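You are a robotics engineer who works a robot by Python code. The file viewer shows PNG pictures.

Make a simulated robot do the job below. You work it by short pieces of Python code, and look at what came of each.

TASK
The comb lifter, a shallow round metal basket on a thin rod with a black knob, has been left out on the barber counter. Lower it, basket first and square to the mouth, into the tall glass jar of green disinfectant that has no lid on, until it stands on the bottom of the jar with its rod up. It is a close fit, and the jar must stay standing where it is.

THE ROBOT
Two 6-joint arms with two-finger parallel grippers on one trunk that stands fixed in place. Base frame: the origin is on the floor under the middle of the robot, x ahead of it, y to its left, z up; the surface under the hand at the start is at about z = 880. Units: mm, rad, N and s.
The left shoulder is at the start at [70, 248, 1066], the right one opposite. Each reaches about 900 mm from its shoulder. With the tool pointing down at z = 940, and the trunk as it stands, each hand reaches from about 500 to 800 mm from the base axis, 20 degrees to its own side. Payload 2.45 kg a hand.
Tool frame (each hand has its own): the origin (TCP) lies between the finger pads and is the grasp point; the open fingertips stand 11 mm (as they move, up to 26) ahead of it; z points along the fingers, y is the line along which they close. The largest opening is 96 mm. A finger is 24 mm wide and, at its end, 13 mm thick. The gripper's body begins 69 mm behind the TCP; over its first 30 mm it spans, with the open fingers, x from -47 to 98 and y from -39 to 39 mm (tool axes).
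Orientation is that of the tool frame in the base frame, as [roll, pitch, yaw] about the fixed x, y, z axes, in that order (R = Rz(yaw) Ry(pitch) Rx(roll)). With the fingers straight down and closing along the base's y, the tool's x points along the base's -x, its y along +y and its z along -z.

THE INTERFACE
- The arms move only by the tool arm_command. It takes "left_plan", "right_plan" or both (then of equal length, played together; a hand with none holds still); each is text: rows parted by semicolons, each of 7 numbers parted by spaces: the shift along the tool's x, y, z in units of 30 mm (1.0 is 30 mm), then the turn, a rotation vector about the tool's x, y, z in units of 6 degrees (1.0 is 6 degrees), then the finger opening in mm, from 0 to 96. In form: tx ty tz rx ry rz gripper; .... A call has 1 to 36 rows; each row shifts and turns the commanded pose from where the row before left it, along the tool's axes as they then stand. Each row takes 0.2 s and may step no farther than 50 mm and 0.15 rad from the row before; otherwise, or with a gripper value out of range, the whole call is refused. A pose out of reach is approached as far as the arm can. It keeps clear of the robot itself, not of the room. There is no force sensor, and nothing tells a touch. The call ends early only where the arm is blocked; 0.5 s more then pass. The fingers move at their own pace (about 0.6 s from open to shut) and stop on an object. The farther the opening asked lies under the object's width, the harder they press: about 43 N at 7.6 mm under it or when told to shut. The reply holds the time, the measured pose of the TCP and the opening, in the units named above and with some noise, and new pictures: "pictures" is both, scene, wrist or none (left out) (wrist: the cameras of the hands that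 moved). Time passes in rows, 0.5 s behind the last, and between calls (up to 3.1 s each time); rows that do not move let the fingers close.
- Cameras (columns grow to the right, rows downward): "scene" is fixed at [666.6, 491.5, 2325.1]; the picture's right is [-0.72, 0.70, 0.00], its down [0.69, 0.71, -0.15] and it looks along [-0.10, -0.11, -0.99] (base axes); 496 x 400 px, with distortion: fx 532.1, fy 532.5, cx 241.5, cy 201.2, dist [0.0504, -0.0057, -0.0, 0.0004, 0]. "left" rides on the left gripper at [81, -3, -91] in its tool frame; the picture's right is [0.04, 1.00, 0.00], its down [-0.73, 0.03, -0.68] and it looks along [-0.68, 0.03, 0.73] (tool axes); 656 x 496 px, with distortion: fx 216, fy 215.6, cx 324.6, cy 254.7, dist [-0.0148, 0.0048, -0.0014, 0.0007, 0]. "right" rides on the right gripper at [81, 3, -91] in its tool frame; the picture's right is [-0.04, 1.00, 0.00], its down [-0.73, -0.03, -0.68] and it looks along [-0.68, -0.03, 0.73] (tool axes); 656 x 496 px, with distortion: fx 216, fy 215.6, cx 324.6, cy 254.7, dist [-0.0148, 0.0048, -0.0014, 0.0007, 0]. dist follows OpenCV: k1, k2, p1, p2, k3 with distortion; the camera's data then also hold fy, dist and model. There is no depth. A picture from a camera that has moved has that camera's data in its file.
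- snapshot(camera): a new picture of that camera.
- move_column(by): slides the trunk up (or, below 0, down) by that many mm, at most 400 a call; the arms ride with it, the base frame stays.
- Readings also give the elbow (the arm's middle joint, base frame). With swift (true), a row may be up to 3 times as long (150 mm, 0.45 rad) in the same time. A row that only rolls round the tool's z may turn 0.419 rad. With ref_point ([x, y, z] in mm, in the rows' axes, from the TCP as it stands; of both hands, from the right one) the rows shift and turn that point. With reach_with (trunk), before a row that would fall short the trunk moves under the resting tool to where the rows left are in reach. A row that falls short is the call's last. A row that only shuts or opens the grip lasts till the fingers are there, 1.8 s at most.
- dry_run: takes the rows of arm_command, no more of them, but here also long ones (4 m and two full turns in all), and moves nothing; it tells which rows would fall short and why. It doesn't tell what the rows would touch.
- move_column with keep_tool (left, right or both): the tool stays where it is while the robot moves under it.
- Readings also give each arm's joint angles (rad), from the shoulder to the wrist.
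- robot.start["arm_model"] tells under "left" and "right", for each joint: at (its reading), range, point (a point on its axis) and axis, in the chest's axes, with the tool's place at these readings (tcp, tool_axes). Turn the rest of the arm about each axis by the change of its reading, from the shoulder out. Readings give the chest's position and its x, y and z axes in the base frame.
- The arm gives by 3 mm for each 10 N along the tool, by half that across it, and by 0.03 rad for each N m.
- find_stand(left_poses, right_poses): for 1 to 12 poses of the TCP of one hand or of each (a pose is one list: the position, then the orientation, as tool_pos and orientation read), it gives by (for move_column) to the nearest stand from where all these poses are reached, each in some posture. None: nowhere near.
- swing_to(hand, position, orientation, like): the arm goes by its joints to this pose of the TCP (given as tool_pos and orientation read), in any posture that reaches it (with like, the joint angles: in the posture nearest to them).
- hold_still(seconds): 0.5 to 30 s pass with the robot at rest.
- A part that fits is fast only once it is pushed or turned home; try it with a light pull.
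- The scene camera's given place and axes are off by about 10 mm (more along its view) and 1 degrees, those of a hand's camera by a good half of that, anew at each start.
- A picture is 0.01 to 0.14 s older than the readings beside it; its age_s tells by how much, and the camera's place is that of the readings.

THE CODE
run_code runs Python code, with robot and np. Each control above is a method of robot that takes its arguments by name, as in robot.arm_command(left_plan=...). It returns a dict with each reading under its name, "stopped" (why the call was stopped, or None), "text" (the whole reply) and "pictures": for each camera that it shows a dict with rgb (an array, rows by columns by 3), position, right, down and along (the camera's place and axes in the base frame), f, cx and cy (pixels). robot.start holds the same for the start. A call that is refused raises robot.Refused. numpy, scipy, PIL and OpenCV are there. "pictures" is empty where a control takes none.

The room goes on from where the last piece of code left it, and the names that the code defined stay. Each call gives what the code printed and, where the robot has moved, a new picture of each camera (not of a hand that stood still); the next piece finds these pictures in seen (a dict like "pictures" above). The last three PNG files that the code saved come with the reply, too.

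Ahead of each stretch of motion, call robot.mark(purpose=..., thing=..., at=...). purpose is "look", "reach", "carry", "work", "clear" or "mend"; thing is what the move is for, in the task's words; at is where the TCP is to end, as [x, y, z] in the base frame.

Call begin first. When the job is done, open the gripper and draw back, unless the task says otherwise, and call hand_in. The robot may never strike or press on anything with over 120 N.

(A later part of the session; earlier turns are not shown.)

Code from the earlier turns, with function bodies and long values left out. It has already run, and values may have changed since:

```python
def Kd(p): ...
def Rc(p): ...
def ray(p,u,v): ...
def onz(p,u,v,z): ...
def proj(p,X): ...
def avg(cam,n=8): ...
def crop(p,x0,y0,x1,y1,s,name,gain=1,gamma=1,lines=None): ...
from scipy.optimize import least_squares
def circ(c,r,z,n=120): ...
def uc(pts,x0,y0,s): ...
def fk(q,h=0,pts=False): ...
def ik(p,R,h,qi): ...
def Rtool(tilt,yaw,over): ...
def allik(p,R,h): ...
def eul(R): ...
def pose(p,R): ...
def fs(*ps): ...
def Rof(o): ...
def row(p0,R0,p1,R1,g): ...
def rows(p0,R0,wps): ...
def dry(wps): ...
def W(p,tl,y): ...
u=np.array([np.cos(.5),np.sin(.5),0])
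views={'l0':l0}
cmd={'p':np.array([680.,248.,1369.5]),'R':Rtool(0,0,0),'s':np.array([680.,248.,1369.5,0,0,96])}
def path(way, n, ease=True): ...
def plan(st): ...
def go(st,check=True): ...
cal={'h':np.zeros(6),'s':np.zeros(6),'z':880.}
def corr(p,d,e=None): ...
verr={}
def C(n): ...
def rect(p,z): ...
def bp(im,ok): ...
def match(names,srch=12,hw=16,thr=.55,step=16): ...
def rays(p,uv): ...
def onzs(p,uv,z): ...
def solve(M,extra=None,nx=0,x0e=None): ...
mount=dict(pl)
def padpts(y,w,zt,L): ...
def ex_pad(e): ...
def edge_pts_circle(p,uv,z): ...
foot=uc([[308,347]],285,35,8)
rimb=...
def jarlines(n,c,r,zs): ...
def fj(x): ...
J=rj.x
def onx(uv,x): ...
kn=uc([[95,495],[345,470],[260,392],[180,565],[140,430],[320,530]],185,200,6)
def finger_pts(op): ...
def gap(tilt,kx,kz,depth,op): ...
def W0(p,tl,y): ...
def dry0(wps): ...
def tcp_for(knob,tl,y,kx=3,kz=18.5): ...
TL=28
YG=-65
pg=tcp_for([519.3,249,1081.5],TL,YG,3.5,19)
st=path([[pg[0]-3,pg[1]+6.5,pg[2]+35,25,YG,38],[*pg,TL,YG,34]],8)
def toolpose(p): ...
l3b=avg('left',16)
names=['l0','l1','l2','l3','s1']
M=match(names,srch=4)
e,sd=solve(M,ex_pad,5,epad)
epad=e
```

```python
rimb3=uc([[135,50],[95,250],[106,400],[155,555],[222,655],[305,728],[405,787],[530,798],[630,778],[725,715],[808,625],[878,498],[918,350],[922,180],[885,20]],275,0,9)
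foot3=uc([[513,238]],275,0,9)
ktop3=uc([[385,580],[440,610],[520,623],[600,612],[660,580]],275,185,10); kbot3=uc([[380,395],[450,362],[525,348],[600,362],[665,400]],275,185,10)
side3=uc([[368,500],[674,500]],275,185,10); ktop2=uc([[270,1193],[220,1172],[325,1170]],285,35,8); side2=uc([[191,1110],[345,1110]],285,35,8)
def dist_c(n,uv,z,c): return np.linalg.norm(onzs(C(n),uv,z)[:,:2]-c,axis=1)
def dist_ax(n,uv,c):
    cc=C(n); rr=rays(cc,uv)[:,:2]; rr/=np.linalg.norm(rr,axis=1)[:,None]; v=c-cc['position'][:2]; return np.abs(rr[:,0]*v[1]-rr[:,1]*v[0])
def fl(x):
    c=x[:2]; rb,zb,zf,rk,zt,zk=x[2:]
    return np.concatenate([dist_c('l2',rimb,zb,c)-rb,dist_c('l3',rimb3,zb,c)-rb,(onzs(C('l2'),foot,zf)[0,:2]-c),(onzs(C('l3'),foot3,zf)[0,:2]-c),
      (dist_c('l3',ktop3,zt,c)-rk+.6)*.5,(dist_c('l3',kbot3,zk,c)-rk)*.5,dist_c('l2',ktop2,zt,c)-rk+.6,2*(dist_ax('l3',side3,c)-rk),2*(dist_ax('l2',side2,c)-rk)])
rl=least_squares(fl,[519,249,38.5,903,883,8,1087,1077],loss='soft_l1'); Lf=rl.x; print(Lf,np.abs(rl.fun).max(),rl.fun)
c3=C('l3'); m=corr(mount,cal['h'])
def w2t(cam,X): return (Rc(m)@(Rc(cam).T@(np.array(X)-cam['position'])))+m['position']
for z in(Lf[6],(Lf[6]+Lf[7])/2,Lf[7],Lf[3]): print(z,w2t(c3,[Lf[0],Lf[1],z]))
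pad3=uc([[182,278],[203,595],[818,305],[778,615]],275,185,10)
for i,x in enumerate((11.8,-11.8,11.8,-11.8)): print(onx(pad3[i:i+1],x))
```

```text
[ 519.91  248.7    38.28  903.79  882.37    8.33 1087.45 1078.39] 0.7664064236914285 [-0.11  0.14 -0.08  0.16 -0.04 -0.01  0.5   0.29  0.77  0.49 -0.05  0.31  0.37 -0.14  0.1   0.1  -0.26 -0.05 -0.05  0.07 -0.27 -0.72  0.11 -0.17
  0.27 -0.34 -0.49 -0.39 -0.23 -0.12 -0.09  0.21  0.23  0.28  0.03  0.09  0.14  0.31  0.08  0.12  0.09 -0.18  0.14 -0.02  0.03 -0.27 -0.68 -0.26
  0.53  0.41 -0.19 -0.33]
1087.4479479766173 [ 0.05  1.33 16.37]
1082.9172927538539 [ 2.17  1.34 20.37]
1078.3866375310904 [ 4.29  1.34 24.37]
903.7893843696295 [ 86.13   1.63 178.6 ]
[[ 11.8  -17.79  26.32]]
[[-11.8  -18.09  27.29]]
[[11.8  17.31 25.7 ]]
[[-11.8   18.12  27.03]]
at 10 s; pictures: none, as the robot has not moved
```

```python
Rg=Rtool(TL,YG,0); p2=cmd['p']+Rg@[-2.2,1.3,0.9]
st=np.array([[*p2,TL,YG,26],[*p2,TL,YG,20],[*p2,TL,YG,0]])
robot.mark(purpose='reach',thing='comb lifter knob',at=p2.tolist())
r=go(st)
views['l4']=avg('left',10)
crop(views['l4'],255,0,395,330,4,'a.png',gain=1.4,gamma=.8)
crop(views['l4'],275,185,375,285,10,'b.png',gain=1.6,gamma=.7)
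crop(views['l4'],275,0,390,100,9,'c.png',gain=1.2,gamma=.8,lines=[(proj(C('l4'),circ(Lf[:2],Lf[2],Lf[3])),(255,0,0))])
```

```text
time: 11.1
left_tool_pos: [517.4, 253.9, 1101.6]
left_orientation: [-3.137, 0.488, 2.005]
left_opening: 18.2
left_joint angles: [2.344, 0.36, 0.0, 2.037, 0.89, -0.304, -2.269]
left_elbow: [342.5, 382.8, 1568.9]
right_tool_pos: [680.9, -247.1, 1289.0]
right_orientation: [3.141, 0.0, 3.141]
right_opening: 95.7
right_joint angles: [2.302, 0.0, 0.0, 1.068, 0.0, -1.232, 0.0]
right_elbow: [371.8, -245.8, 1571.8]
left joints allow a turn about the tool's z of: [0.698, -5.236]
trunk travel left (down, up): [-830.0, 10.0]
chest position: [6.8, 0.7, 1345.1]
chest axes: [[1.0, 0.0, -0.0044], [0.0, 1.0, -0.0005], [0.0044, 0.0005, 1.0]]
stopped None pos err [-1.61  1.21  1.44] rot err (base, deg) [-0.06  0.23 -0.25]
at 11 s; pictures: scene, left, a.png, b.png, c.png
```

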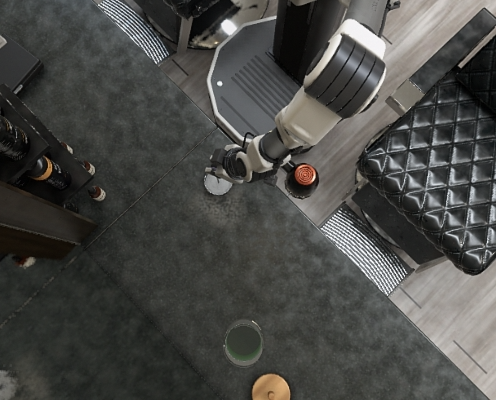

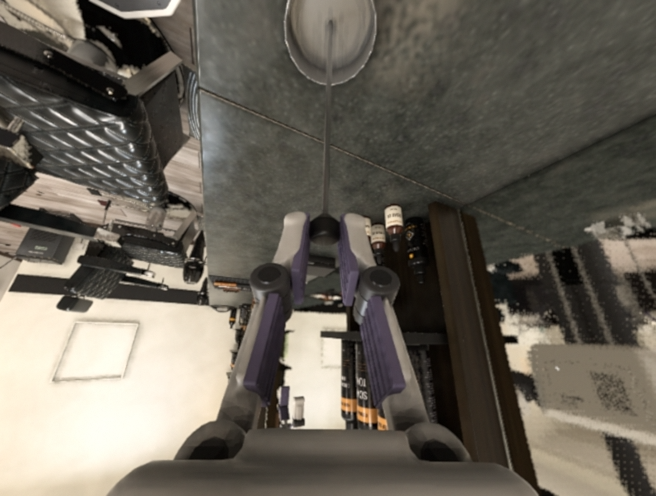

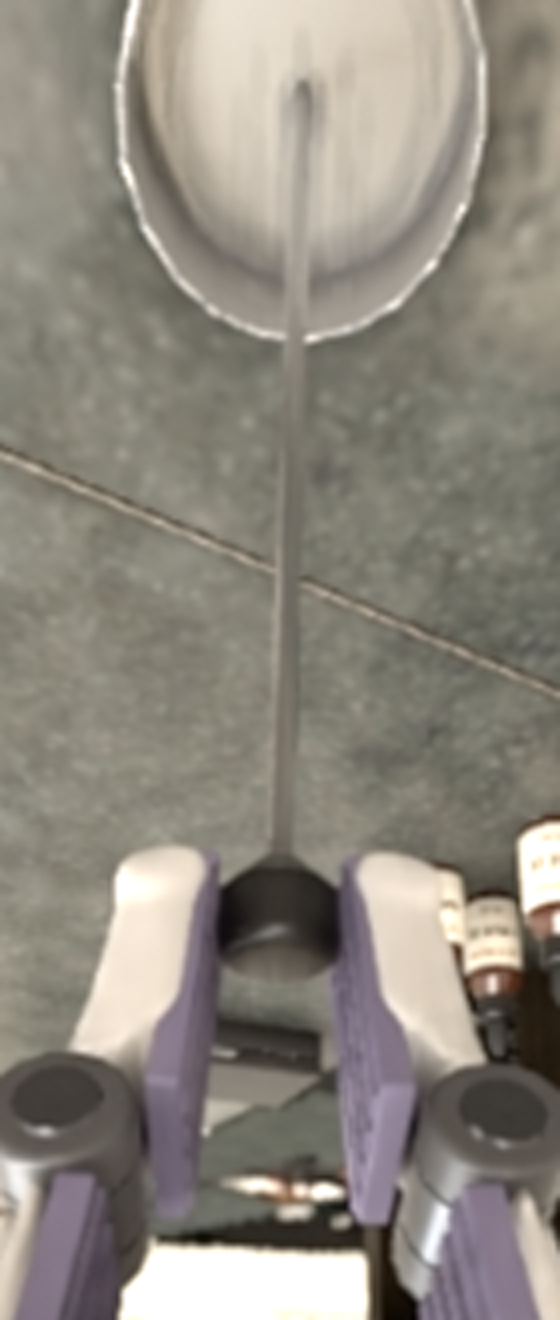

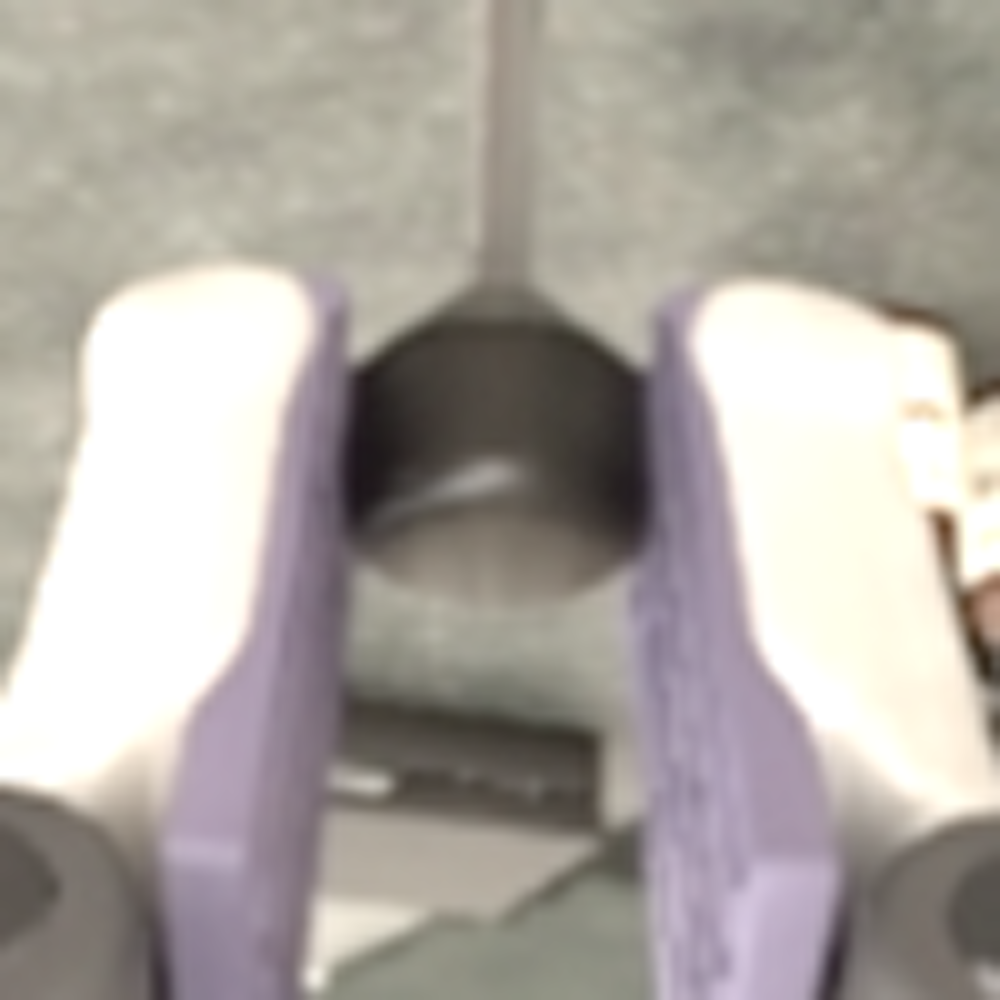

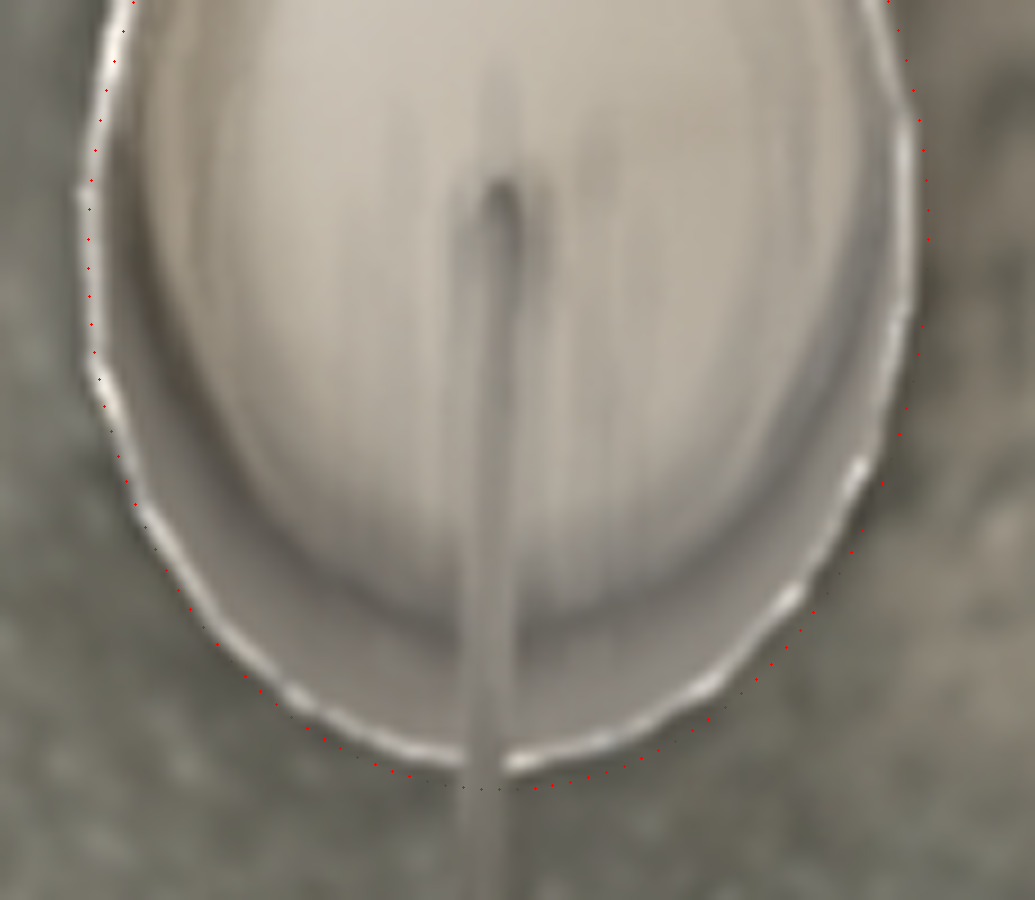

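```python
YJ=27; uj=np.array([np.cos(np.radians(YJ)),np.sin(np.radians(YJ)),0])
pj=tcp_for([752,588.5,1322],TL,YJ,4.5,19.5); ps=pj-92*uj; ps[2]=1342; print(pj,ps)
p=cmd['p']
st=path([[p[0]+1,p[1]+2,p[2]+50,TL,YG+1,0],[545,330,1260,TL,-35,0],[595,470,1332,TL,8,0],[*ps,TL,YJ,0]],25)
qi=np.array(r['left_joint angles'])
for s in st[::2]:
    qi,e=ik(s[:3],Rtool(s[3],s[4],0),280,qi); print(s.round(),qi,round(e,3))
robot.mark(purpose='carry',thing='comb lifter',at=ps.tolist())
r=go(st)
views['l5']=avg('left',12); views['s5']=avg('scene',12)
crop(views['l5'],255,0,395,280,4,'a.png',gain=1.4,gamma=.8)
crop(views['l5'],265,0,395,170,7,'b.png',gain=1.4,gamma=.8)
crop(views['s5'],195,265,295,385,9,'c.png',gain=1.5)
```

```text
[ 747.38  586.15 1341.33] [ 665.41  544.38 1342.  ]
[ 519.  253. 1103.   28.  -65.    0.] [ 2.35  0.36  0.    2.04  0.87 -0.3  -2.24] 0.0
[ 519.  253. 1127.   28.  -65.    0.] [ 2.41  0.36  0.    2.05  0.72 -0.32 -2.07] 0.0
[ 521.  257. 1165.   28.  -63.    0.] [ 2.51  0.38  0.    2.05  0.52 -0.36 -1.82] 0.0
[ 528.  277. 1207.   28.  -55.    0.] [ 2.63  0.43  0.    2.05  0.23 -0.37 -1.42] 0.0
[ 538.  310. 1243.   28.  -42.    0.] [ 2.72  0.5   0.    2.02 -0.11 -0.38 -0.91] 0.0
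[ 549.  343. 1270.   28.  -31.    0.] [ 2.79  0.54  0.    1.98 -0.38 -0.42 -0.51] 0.0
[ 560.  378. 1294.   28.  -19.    0.] [ 2.83  0.58  0.    1.93 -0.57 -0.49 -0.18] 0.0
[ 571.  415. 1314.   28.   -8.    0.] [ 2.85  0.6   0.    1.85 -0.71 -0.57  0.07] 0.0
[ 587.  453. 1328.   28.    3.    0.] [ 2.83  0.6   0.    1.75 -0.78 -0.64  0.26] 0.0
[ 609.  490. 1336.   28.   14.    0.] [ 2.76  0.59  0.    1.61 -0.79 -0.7   0.38] 0.0
[ 638.  520. 1340.   28.   21.    0.] [ 2.66  0.56  0.    1.44 -0.73 -0.75  0.41] 0.0
[ 659.  538. 1342.   28.   26.    0.] [ 2.58  0.54  0.    1.31 -0.68 -0.79  0.41] 0.0
[ 665.  544. 1342.   28.   27.    0.] [ 2.55  0.53  0.    1.26 -0.66 -0.8   0.41] 0.0
time: 16.8
left_tool_pos: [663.6, 544.1, 1342.0]
left_orientation: [-3.141, 0.489, -2.674]
left_opening: 18.2
left_joint angles: [2.566, 0.534, 0.0, 1.279, -0.668, -0.787, 0.422]
left_elbow: [275.9, 440.2, 1599.1]
right_tool_pos: [679.9, -247.4, 1289.5]
right_orientation: [-3.14, 0.0, 3.141]
right_opening: 95.7
right_joint angles: [2.302, 0.002, 0.0, 1.068, 0.0, -1.232, 0.0]
right_elbow: [369.2, -249.3, 1569.5]
left joints allow a turn about the tool's z of: [3.316, -2.443]
trunk travel left (down, up): [-830.0, 10.0]
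chest position: [6.1, 1.5, 1344.9]
chest axes: [[1.0, 0.0, -0.0045], [0.0, 1.0, -0.0012], [0.0045, 0.0012, 1.0]]
stopped None pos err [-1.81 -0.28  0.  ] rot err (base, deg) [-0.02 -0.03 -0.22]
at 17 s; pictures: scene, left, a.png, b.png, c.png
```

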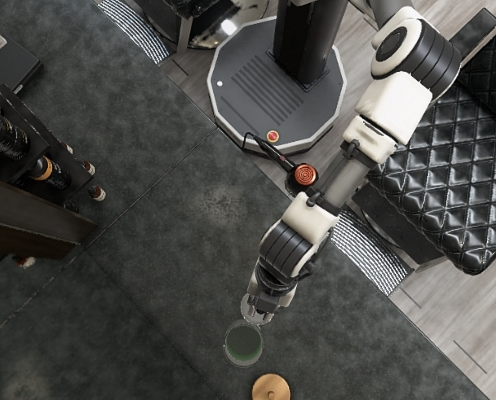

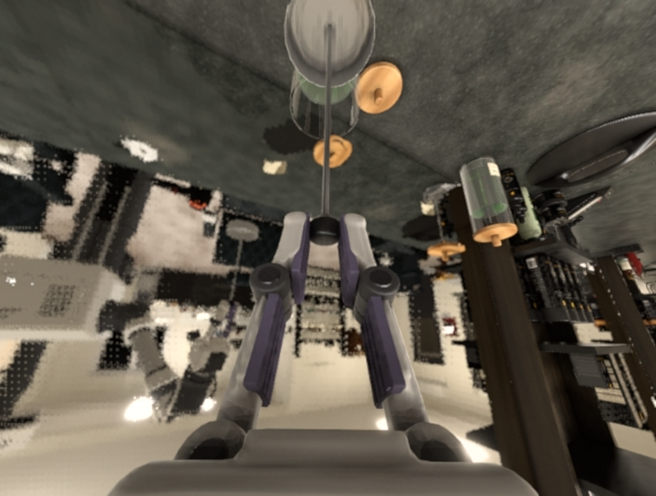

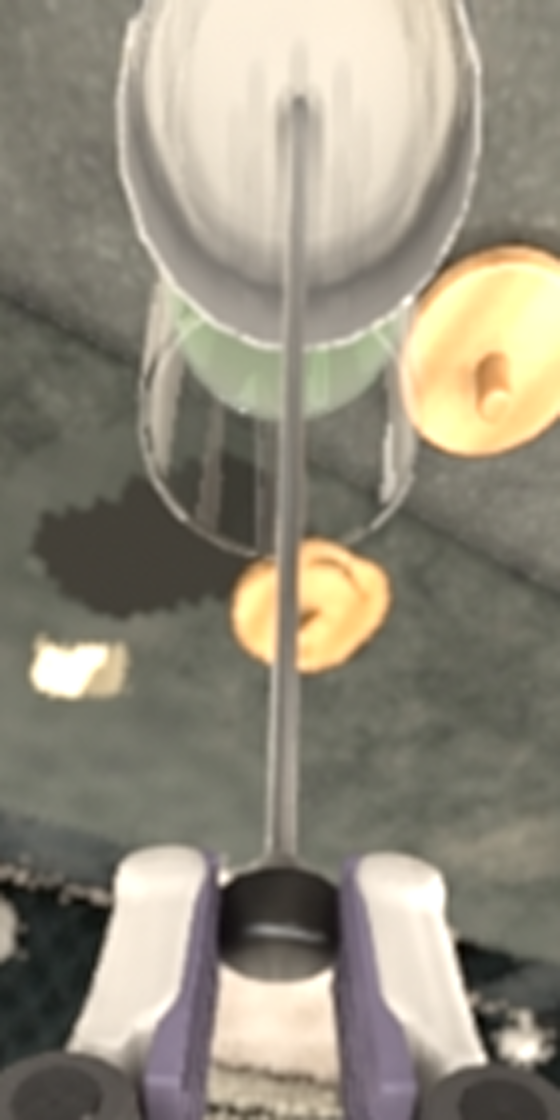

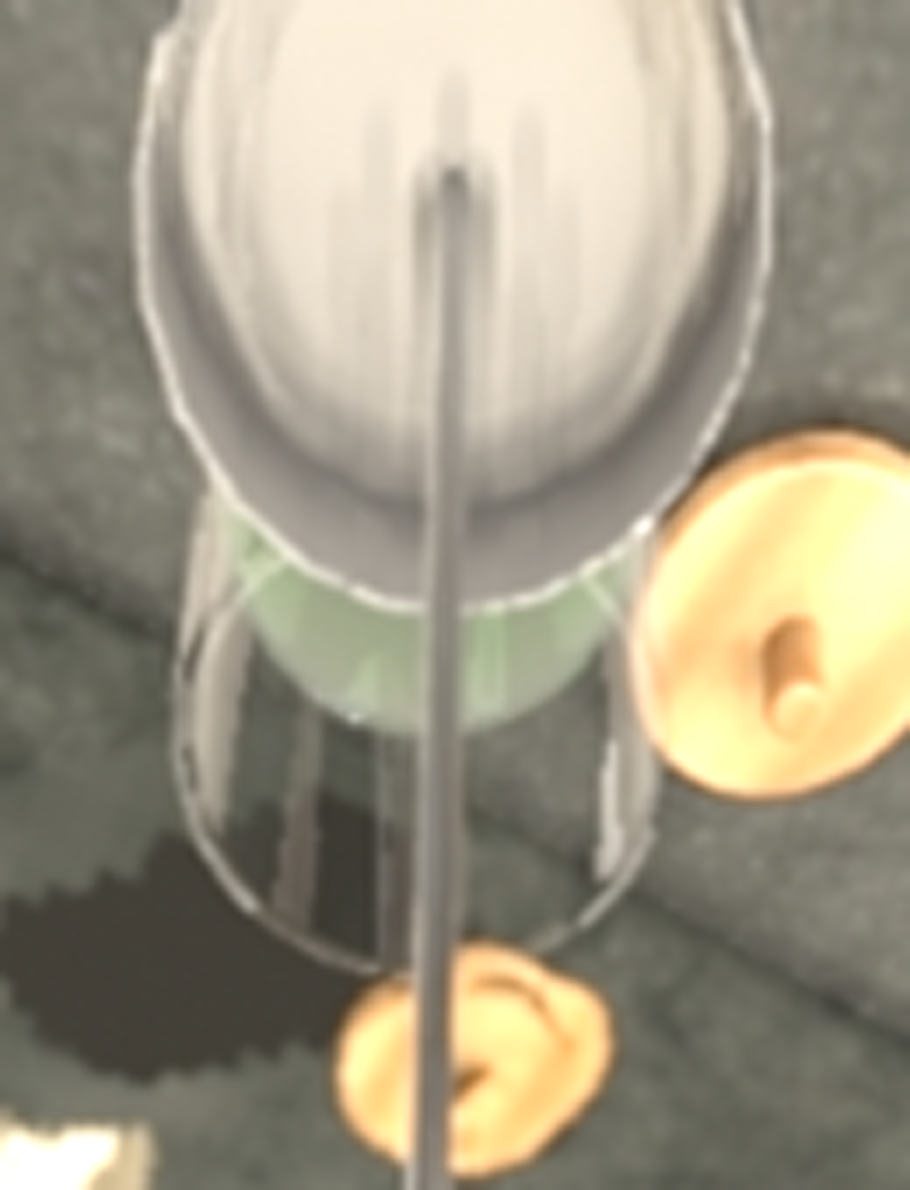

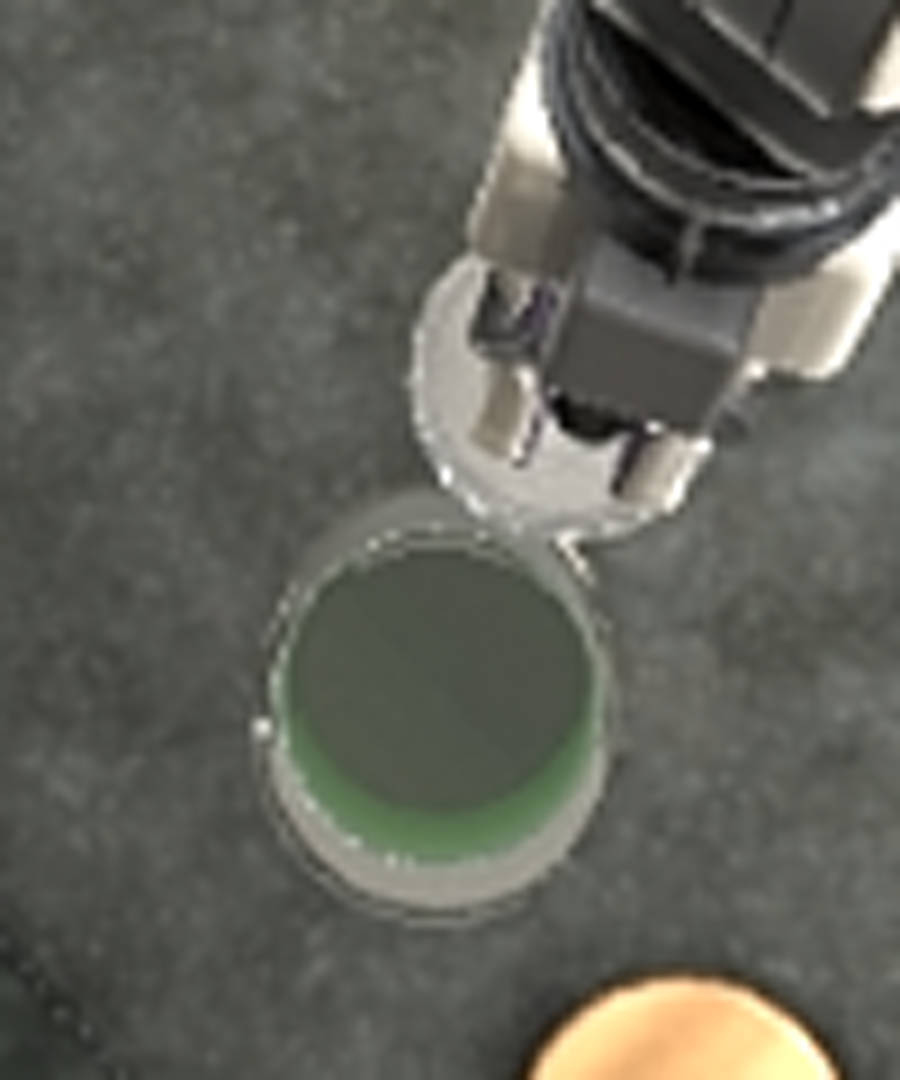

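```python
names=['l0','l1','l2','l3','l5','s1']
M=match(names,srch=4); e,sd=solve(M,ex_pad,5,epad); epad=e
rim_l5=uc([[178,690],[180,760],[205,830],[250,907],[310,948],[375,970],[560,935],[610,890],[645,835],[215,625],[270,580],[600,598]],265,0,7)   # middle of the glass edge
side_l5=uc([[172,720],[663,760]],265,0,7)
liq_l5=uc([[245,600],[290,675],[355,718],[400,732],[480,730],[540,705],[595,655]],265,0,7)
def fj2(x):
    c=x[:2]; return np.r_[fj(x),2*(dist_c('l5',rim_l5,x[3],c)-(x[2]+x[4])/2),dist_ax('l5',side_l5,c)-x[2],dist_c('l5',liq_l5,x[5],c)-x[4]]
rj=least_squares(fj2,J,loss='soft_l1'); J=rj.x; print(J,rj.fun[-21:])
for z in(1100,1106,1112): print(z,edge_pts_circle(C('l5'),rim_l5,z))
rl=least_squares(fl,Lf,loss='soft_l1'); Lf=rl.x; print('lifter',Lf)
rimb5=uc([[155,50],[133,190],[138,290],[172,405],[230,515],[290,568],[355,600],[410,613],[490,613],[575,580],[648,530],[718,425],[765,320],[775,200],[772,115],[745,20]],265,0,7)
foot5=uc([[454,180]],265,0,7)
c5=C('l5'); m=corr(mount,cal['h'])
def t2w(cam,X): return Rc(cam)@(Rc(m).T@(np.array(X)-m['position']))+cam['position']
kb=t2w(c5,[4.5,0,19.5]); print('knob',kb)
zb=kb[2]-((Lf[6]+Lf[7])/2-Lf[3]); print(zb)
for z in(zb-2,zb,zb+2): print(z,edge_pts_circle(c5,rimb5,z),onzs(c5,foot5,z-(Lf[3]-Lf[4])))
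bs=uc([[455,270],[420,320],[408,385],[420,435],[443,480],[480,518],[560,545],[620,535],[675,508]],195,265,9)
views['s1b']=views['s5']; print('scene',edge_pts_circle(C('s5'),bs,zb), least_squares(lambda c:dist_c('s5',bs,zb,c)-Lf[2],kb[:2]).x)
crop(views['l5'],265,0,395,170,7,'b.png',gain=1.4,gamma=.8,lines=[(proj(c5,circ(J[:2],J[2],J[3])),(255,0,0)),(proj(c5,circ(J[:2],J[4],J[3])),(0,255,0))])
```

```text
l0 l1 232; l0 l2 160; l0 l3 115; l0 l5 0; l0 s1 152; l1 l2 202; l1 l3 131; l1 l5 23; l1 s1 297; l2 l3 180; l2 l5 0; l2 s1 136; l3 l5 0; l3 s1 99; l5 s1 12; 
n 1739 med 0.1 hand [ 0.96 -4.86 13.73  2.28 -4.01 -0.59] +- [0.16 0.64 0.57 0.62 1.23 0.81] 
scene [ 16.89   1.71  21.2    8.02 -11.27   2.45] z 881.1 +- 0.9
l0 [0.22 0.53 0.36 1.6  0.3  0.24]
l1 [-0.56  0.08  0.52 -0.76  0.65  0.7 ]
l2 [ 1.2  -0.35 -0.76 -0.99 -1.21  0.9 ]
l3 [-0.88 -0.19 -0.1  -0.28  0.09 -1.61]
l5 [ 0.03 -0.09 -0.02 -0.12 -0.17 -0.39]
[ 751.77  587.57   44.63 1107.86   41.98 1037.5 ] [ 4.59  2.21 -0.83  1.64  0.35 -0.45 -0.44 -0.24  0.52  1.3  -2.5  -0.41  1.21 -1.   -0.84  0.21 -0.14 -0.06  0.24  0.58  0.79]
1100 (array([757.24, 589.85,  44.73]), np.float64(1.8143810953948716))
1106 (array([753.23, 587.83,  43.75]), np.float64(1.7747856754345364))
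1112 (array([749.21, 585.81,  42.77]), np.float64(1.7351902553398943))
lifter [ 519.86  248.68   38.29  903.69  882.25    8.34 1087.47 1078.41]
knob [ 669.01  547.79 1323.1 ]
1143.8447644558448
1141.8447644558448 (array([671.96, 548.77,  38.42]), np.float64(0.8221683069830306)) [[ 671.92  548.81 1120.41]]
1143.8447644558448 (array([671.11, 548.33,  38.09]), np.float64(0.8151138917827794)) [[ 671.14  548.41 1122.41]]
1145.8447644558448 (array([670.27, 547.88,  37.76]), np.float64(0.8080594764656794)) [[ 670.37  548.   1124.41]]
scene (array([670.21, 550.35,  37.86]), np.float64(0.5199694046379975)) [669.66 550.35]
at 17 s; pictures: b.png
```

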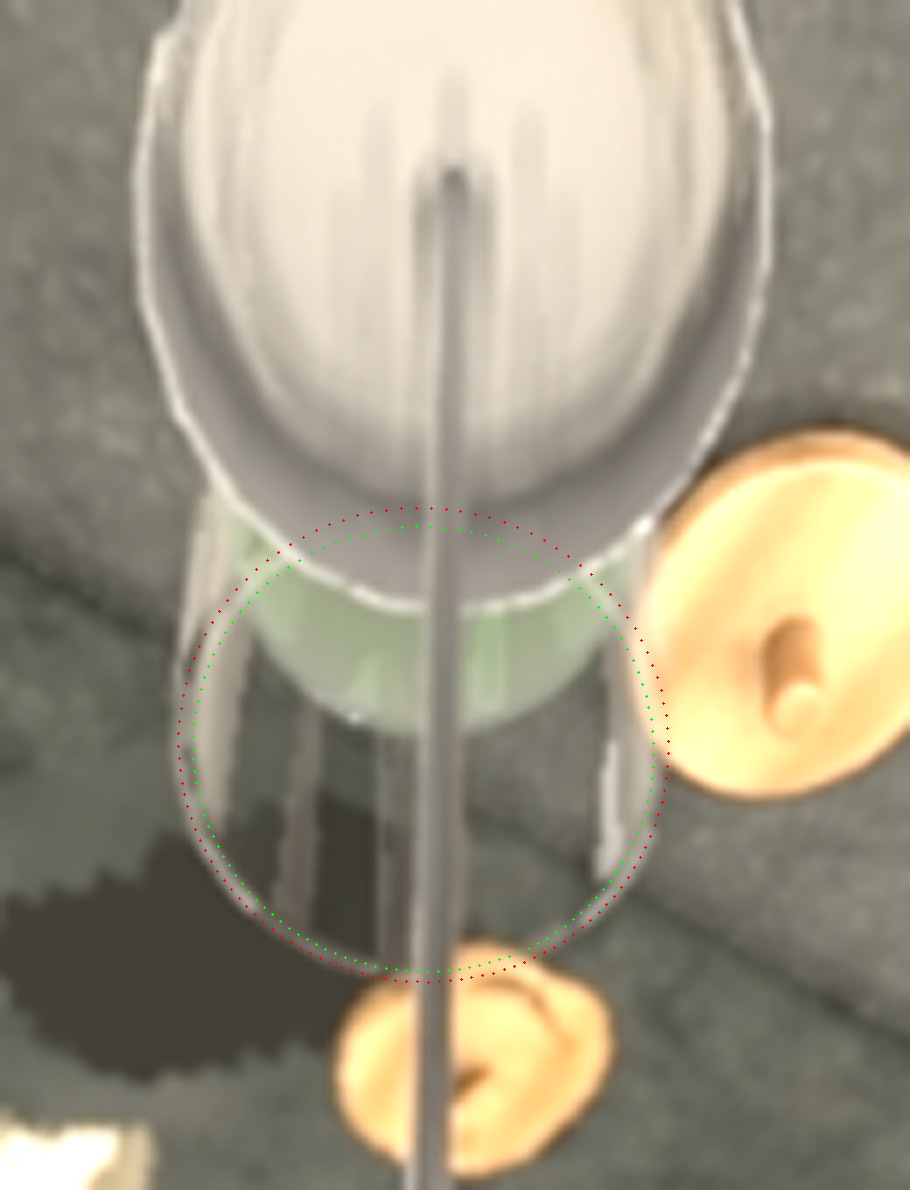

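```python
TL2=27.4
pa=cmd['p']+[81.2,38.5,-6]+2.07*uj; print(pa)
st=path([[*(cmd['p']+[50,23.7,-1]),27.7,YJ,0],[*pa,TL2,YJ,0]],9)
robot.mark(purpose='carry',thing='comb lifter',at=pa.tolist())
r=go(st)
views['l6']=avg('left',12); views['s6']=avg('scene',12)
c6=C('l6')
crop(views['l6'],265,0,395,130,8,'a.png',gain=1.4,gamma=.8)
crop(views['l6'],265,0,395,130,8,'b.png',gain=1.4,gamma=.8,lines=[(proj(c6,circ(J[:2],J[2],J[3])),(255,0,0)),(proj(c6,circ(J[:2],J[4],J[3])),(0,255,0))])
crop(views['s6'],215,310,275,375,16,'c.png',gain=1.5)
```

```text
[ 748.46  583.82 1336.  ]
time: 19.8
left_tool_pos: [748.5, 586.2, 1336.8]
left_orientation: [-3.138, 0.482, -2.675]
left_opening: 18.2
left_joint angles: [2.138, 0.461, 0.0, 0.538, -0.276, -1.068, 0.084]
left_elbow: [370.1, 412.6, 1498.3]
right_tool_pos: [679.7, -247.4, 1289.6]
right_orientation: [-3.14, 0.0, 3.141]
right_opening: 95.7
right_joint angles: [2.306, 0.002, 0.0, 1.072, 0.0, -1.23, 0.0]
right_elbow: [369.9, -251.4, 1574.6]
left joints allow a turn about the tool's z of: [2.967, -2.793]
trunk travel left (down, up): [-830.0, 10.0]
chest position: [6.6, 1.5, 1344.9]
chest axes: [[1.0, 0.0, -0.0048], [0.0, 1.0, -0.0012], [0.0048, 0.0012, 1.0]]
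stopped None pos err [0.04 2.38 0.8 ] rot err (base, deg) [-0.06 -0.28 -0.36]
at 20 s; pictures: scene, left, a.png, b.png, c.png
```

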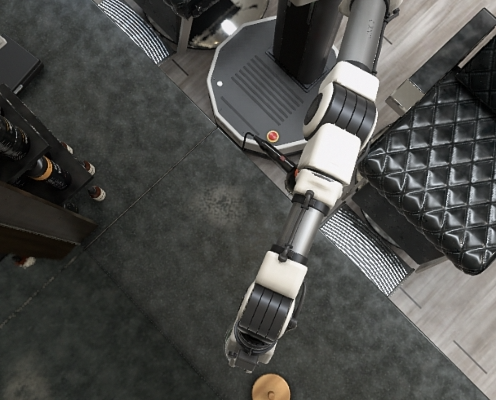

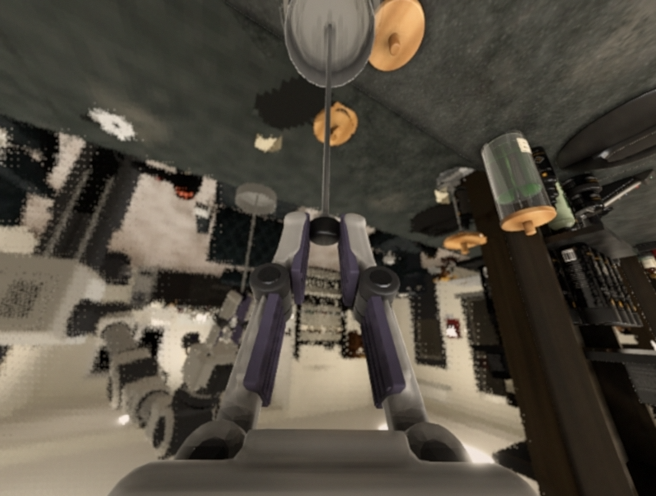

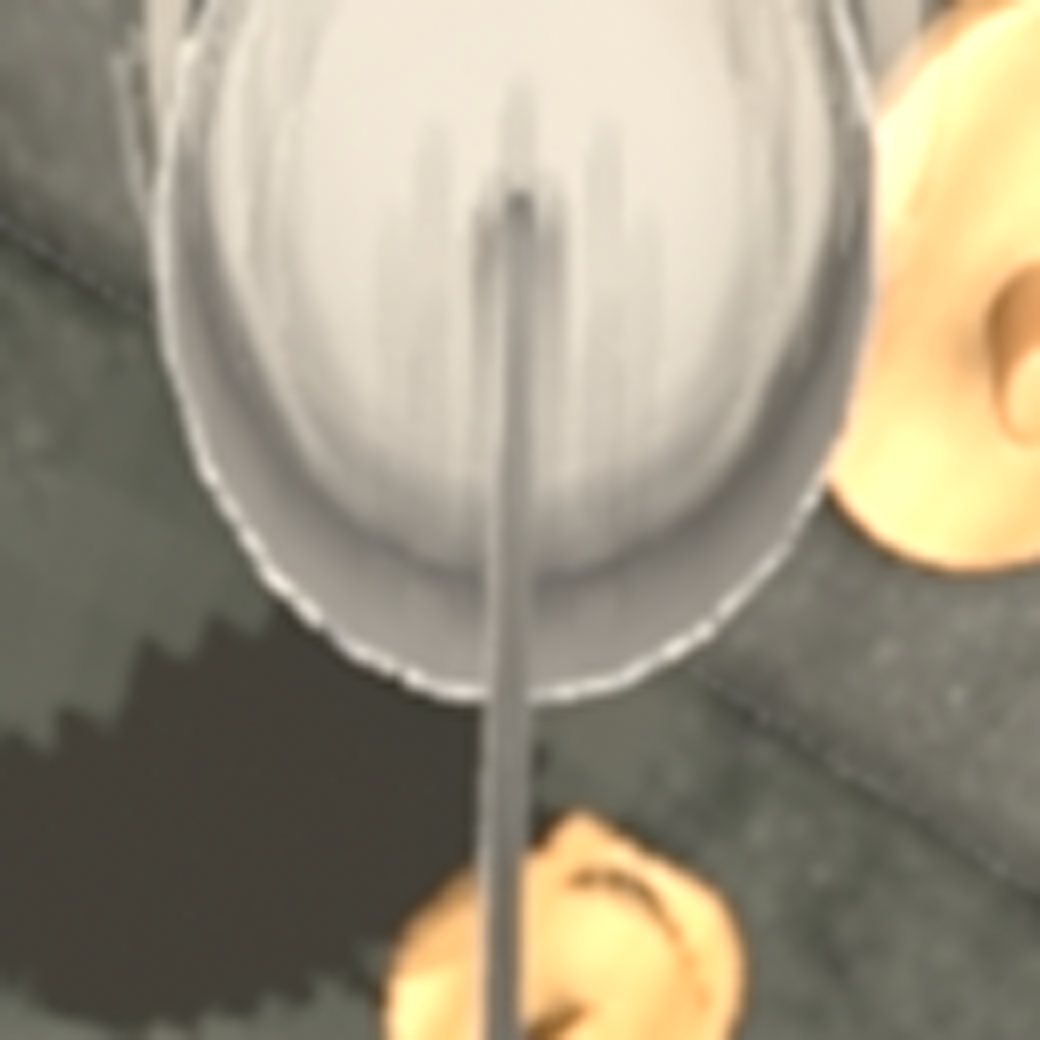

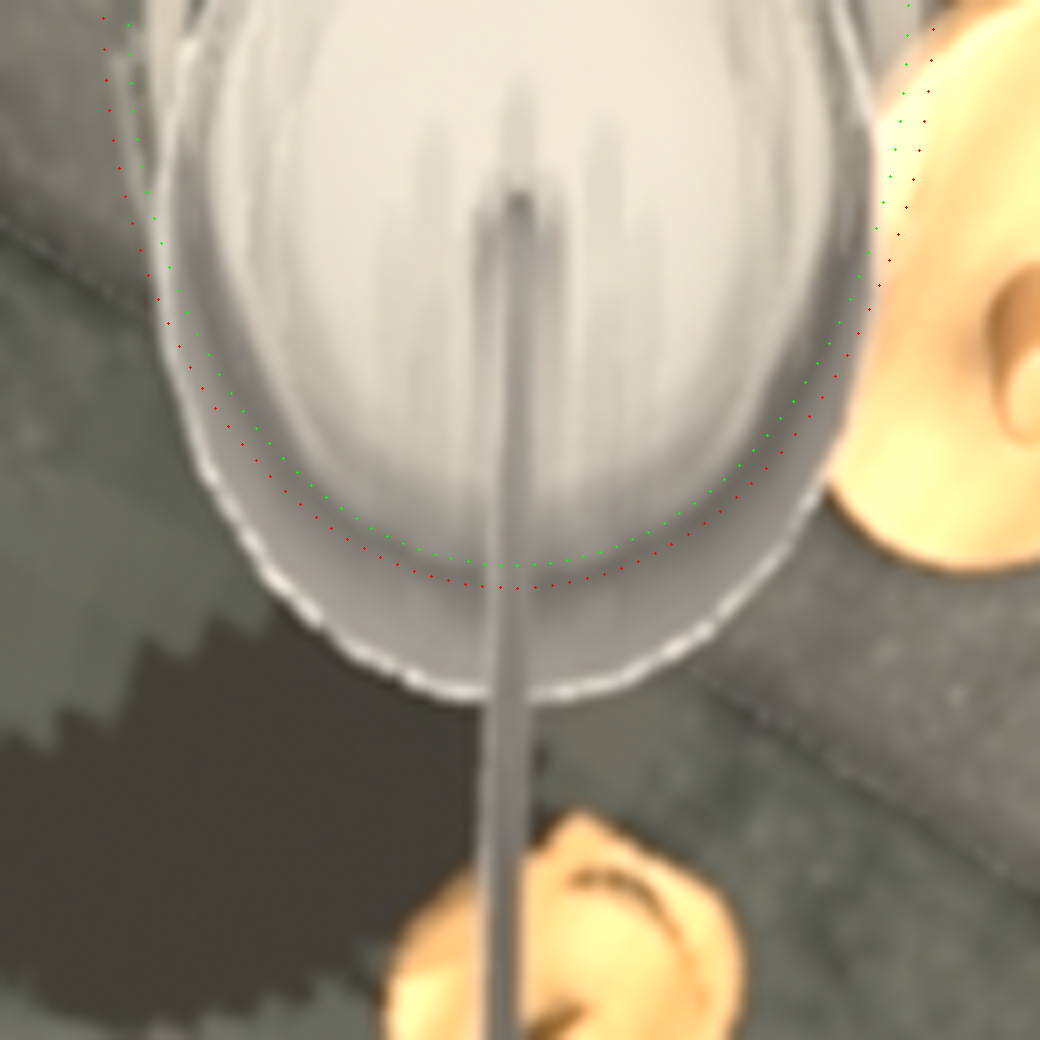

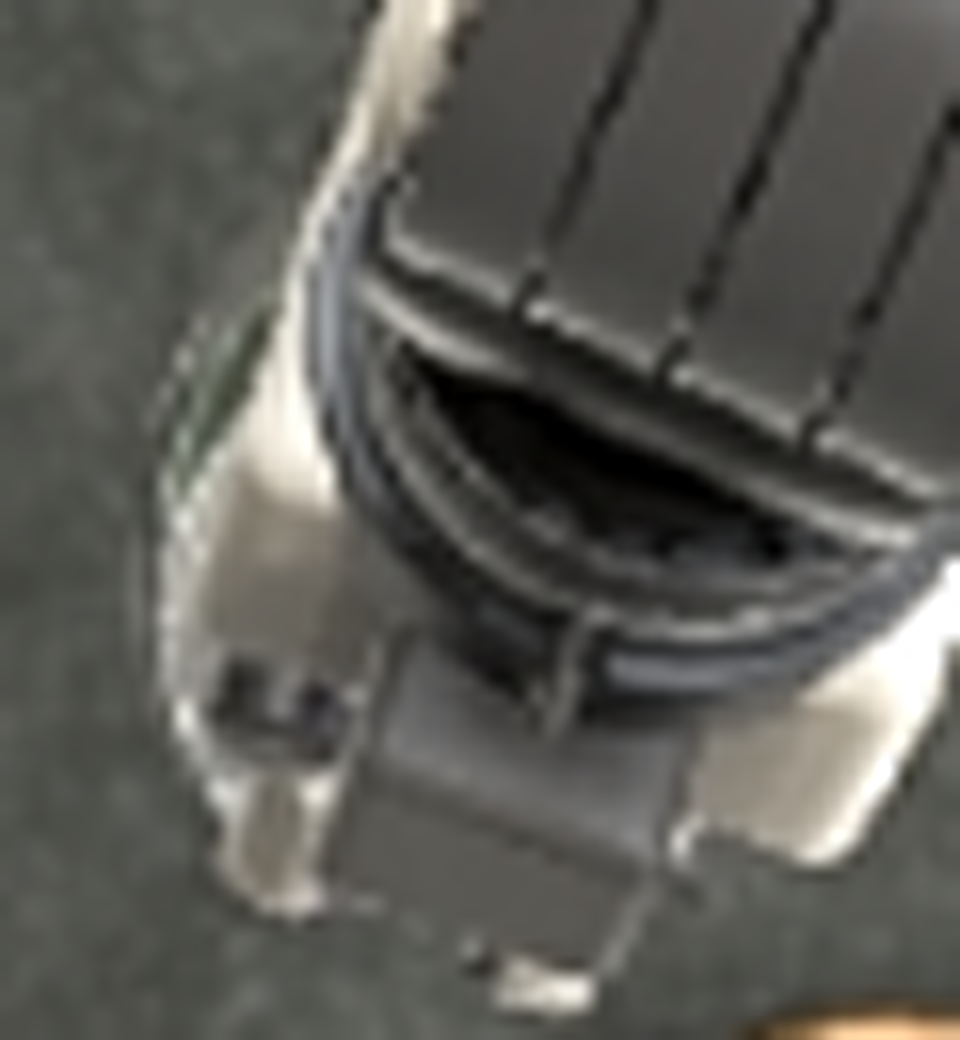

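```python
GX=np.arange(400,915,1.5); GY=np.arange(-200,1150,1.5)
names=['l0','l1','l2','l3','l5','l6','s1']
M=match(names,srch=4); e,sd=solve(M,ex_pad,5,epad); epad=e
rj=least_squares(fj2,J,loss='soft_l1'); J=rj.x; print('jar',J)
m=corr(mount,cal['h']); c5=C('l5'); c6=C('l6')
def w2t(cam,X): return (Rc(m)@(Rc(cam).T@(np.array(X)-cam['position'])))+m['position']
kb=t2w(c5,[4.5,0,19.5]); zb=kb[2]-((Lf[6]+Lf[7])/2-Lf[3])-.5
b5=edge_pts_circle(c5,rimb5,zb)[0]; BT=w2t(c5,[b5[0],b5[1],zb]); KT=np.array([4.5,0,19.5]); FT=KT+(BT-KT)*(202.3/179.7)
print('basket in tool',BT,'foot',FT)
print('l5 jar',least_squares(lambda c:np.r_[dist_c('l5',rim_l5,J[3],c)-(J[2]+J[4])/2,dist_ax('l5',side_l5,c)-J[2]],J[:2],loss='soft_l1').x)
print('l6 knob',t2w(c6,KT),'basket',t2w(c6,BT),'foot',t2w(c6,FT))
print('l6 glass left/right outer',dist_c('l6',uc([[110,60],[128,170],[922,5]],265,0,8),J[3],J[:2]))
bs6=uc([[158,620],[172,720],[205,795],[170,520]],215,310,16); print('scene basket edge from jar axis',dist_c('s6',bs6,t2w(c6,BT)[2],J[:2]), onzs(C('s6'),bs6,t2w(c6,BT)[2])[:,:2]-J[:2])
print(np.abs(views['l6']['rgb'][10:85,300:360]-views['l5']['rgb'][10:85,300:360]).mean())
crop(views['l6'],265,0,395,130,8,'b.png',gain=1.4,gamma=.8,lines=[(proj(c6,circ(J[:2],J[2],J[3])),(255,0,0)),(proj(c6,circ(J[:2],J[4],J[3])),(0,255,0)),(proj(c6,circ(t2w(c6,BT),Lf[2],t2w(c6,BT)[2])),(0,0,255))])
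```

```text
l0 l1 233; l0 l2 160; l0 l3 115; l0 l5 0; l0 l6 0; l0 s1 153; l1 l2 202; l1 l3 131; l1 l5 77; l1 l6 53; l1 s1 297; l2 l3 179; l2 l5 0; l2 l6 0; l2 s1 137; l3 l5 0; l3 l6 0; l3 s1 100; l5 l6 99; l5 s1 12; l6 s1 0; 
n 1948 med 0.1 hand [ 0.87 -4.8  13.72  2.32 -3.36 -1.19] +- [0.14 0.61 0.48 0.6  1.07 0.68] 
scene [ 17.05   1.93  20.87   8.28 -11.35   1.5 ] z 881.0 +- 0.9
l0 [0.2  0.59 0.32 1.52 0.42 0.31]
l1 [-0.49  0.2   0.57 -0.93  0.86  0.76]
l2 [ 1.16 -0.36 -0.76 -1.01 -1.19  0.92]
l3 [-0.92 -0.22 -0.13 -0.16 -0.07 -1.57]
l5 [-0.17  0.09 -0.07  0.11 -0.1   0.14]
l6 [ 0.25 -0.32  0.07 -0.11 -0.41 -0.55]
jar [ 751.5   587.85   44.64 1107.82   42.02 1037.43]
basket in tool [ 86.53  -0.2  179.46] foot [ 96.84  -0.23 199.58]
l5 jar [751.83 587.38]
l6 knob [ 752.84  589.09 1317.44] basket [ 754.35  588.91 1137.67] foot [ 754.54  588.89 1115.06]
l6 glass left/right outer [45.04 44.68 42.39]
scene basket edge from jar axis [38.57 39.58 40.51 38.39] [[ 29.36 -25.01]
 [ 36.82 -14.52]
 [ 40.25  -4.63]
 [ 19.38 -33.14]]
6.4640308641975315
at 20 s; pictures: b.png
```

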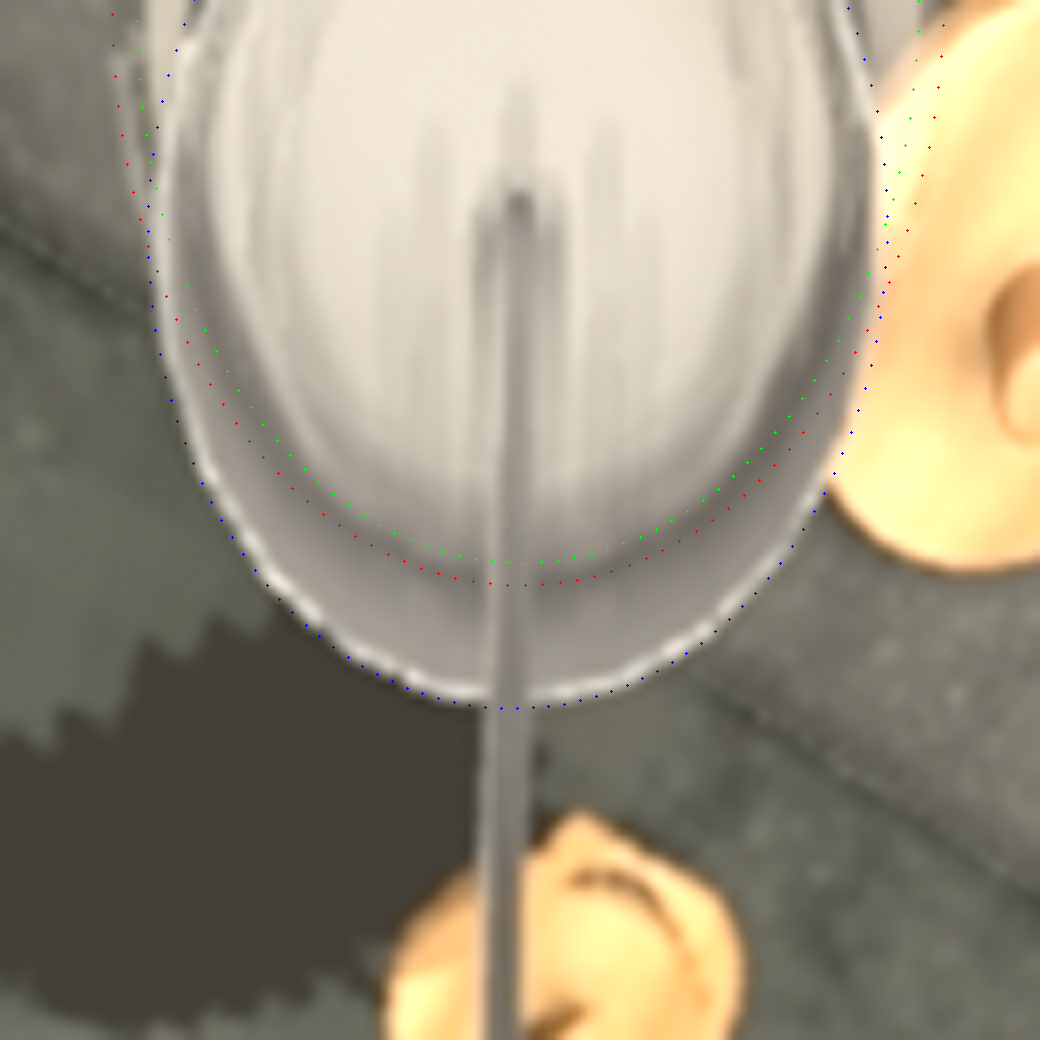

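```python
def refine(n,refs):
    # pose of one new hand view from texture matches with the earlier ones
    verr[n]=np.zeros(6); Mn=[]
    for a in refs: Mn+=match([a,n],srch=4)
    G={}
    for q in Mn: G.setdefault(q[0],[]).append(q[2:6])
    G={k:np.array(v) for k,v in G.items()}; X={k:onzs(C(k),v[:,:2],cal['z']) for k,v in G.items()}
    def f(x):
        verr[n]=x*[1,1,1,1e-3,1e-3,1e-3]
        o=np.concatenate([(X[k]-onzs(C(n),v[:,2:],cal['z']))[:,:2].ravel() for k,v in G.items()])/.6
        return np.r_[np.sign(o)*np.sqrt(np.log1p(o**2)),x/[.6,.6,.6,1.5,1.5,1.5]]
    if G: rr=least_squares(f,np.zeros(6)); f(rr.x); print(n,len(Mn),rr.x)
def report(n):
    c=C(n); jc=np.array([751.7,587.5,0])
    print(n,'knob',t2w(c,KT)-jc,'basket',t2w(c,BT)-jc,'foot',t2w(c,FT)-jc)
    return c
pb=cmd['p']+[-2.5,-1.4,-4]
st=path([[*pb,TL2,YJ,0]],3)
robot.mark(purpose='carry',thing='comb lifter',at=pb.tolist())
r=go(st)
views['l7']=avg('left',12); report('l7'); refine('l7',['l1','l5','l6']); c7=report('l7')
crop(views['l7'],265,0,395,130,8,'b.png',gain=1.4,gamma=.8,lines=[(proj(c7,circ(J[:2],J[2],J[3])),(255,0,0)),(proj(c7,circ(J[:2],J[4],J[3])),(0,255,0)),(proj(c7,circ(t2w(c7,BT),Lf[2],t2w(c7,BT)[2])),(0,0,255))])
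```

```text
time: 20.7
left_tool_pos: [744.7, 583.6, 1332.4]
left_orientation: [-3.138, 0.482, -2.675]
left_opening: 18.2
left_joint angles: [2.176, 0.466, 0.0, 0.621, -0.304, -1.021, 0.106]
left_elbow: [362.8, 419.5, 1510.9]
right_tool_pos: [679.9, -247.4, 1289.5]
right_orientation: [-3.14, 0.0, 3.141]
right_opening: 95.7
right_joint angles: [2.306, 0.002, 0.0, 1.072, 0.0, -1.232, 0.0]
right_elbow: [369.9, -251.4, 1574.6]
left joints allow a turn about the tool's z of: [2.967, -2.793]
trunk travel left (down, up): [-830.0, 10.0]
chest position: [6.6, 1.5, 1344.9]
chest axes: [[1.0, 0.0, -0.0049], [0.0, 1.0, -0.0012], [0.0049, 0.0012, 1.0]]
stopped None pos err [-1.26  1.18  0.4 ] rot err (base, deg) [-0.06 -0.28 -0.36]
l7 knob [  -2.63   -1.26 1312.79] basket [  -1.42   -1.44 1133.03] foot [  -1.27   -1.46 1110.42]
l1 l7 54; 
l5 l7 101; 
l6 l7 101; 
l7 256 [-0.3  -0.08  0.44  0.5  -1.06  0.95]
l7 knob [  -2.92   -1.22 1313.36] basket [  -1.52   -1.31 1133.6 ] foot [  -1.34   -1.32 1110.99]
at 21 s; pictures: scene, left, b.png
```

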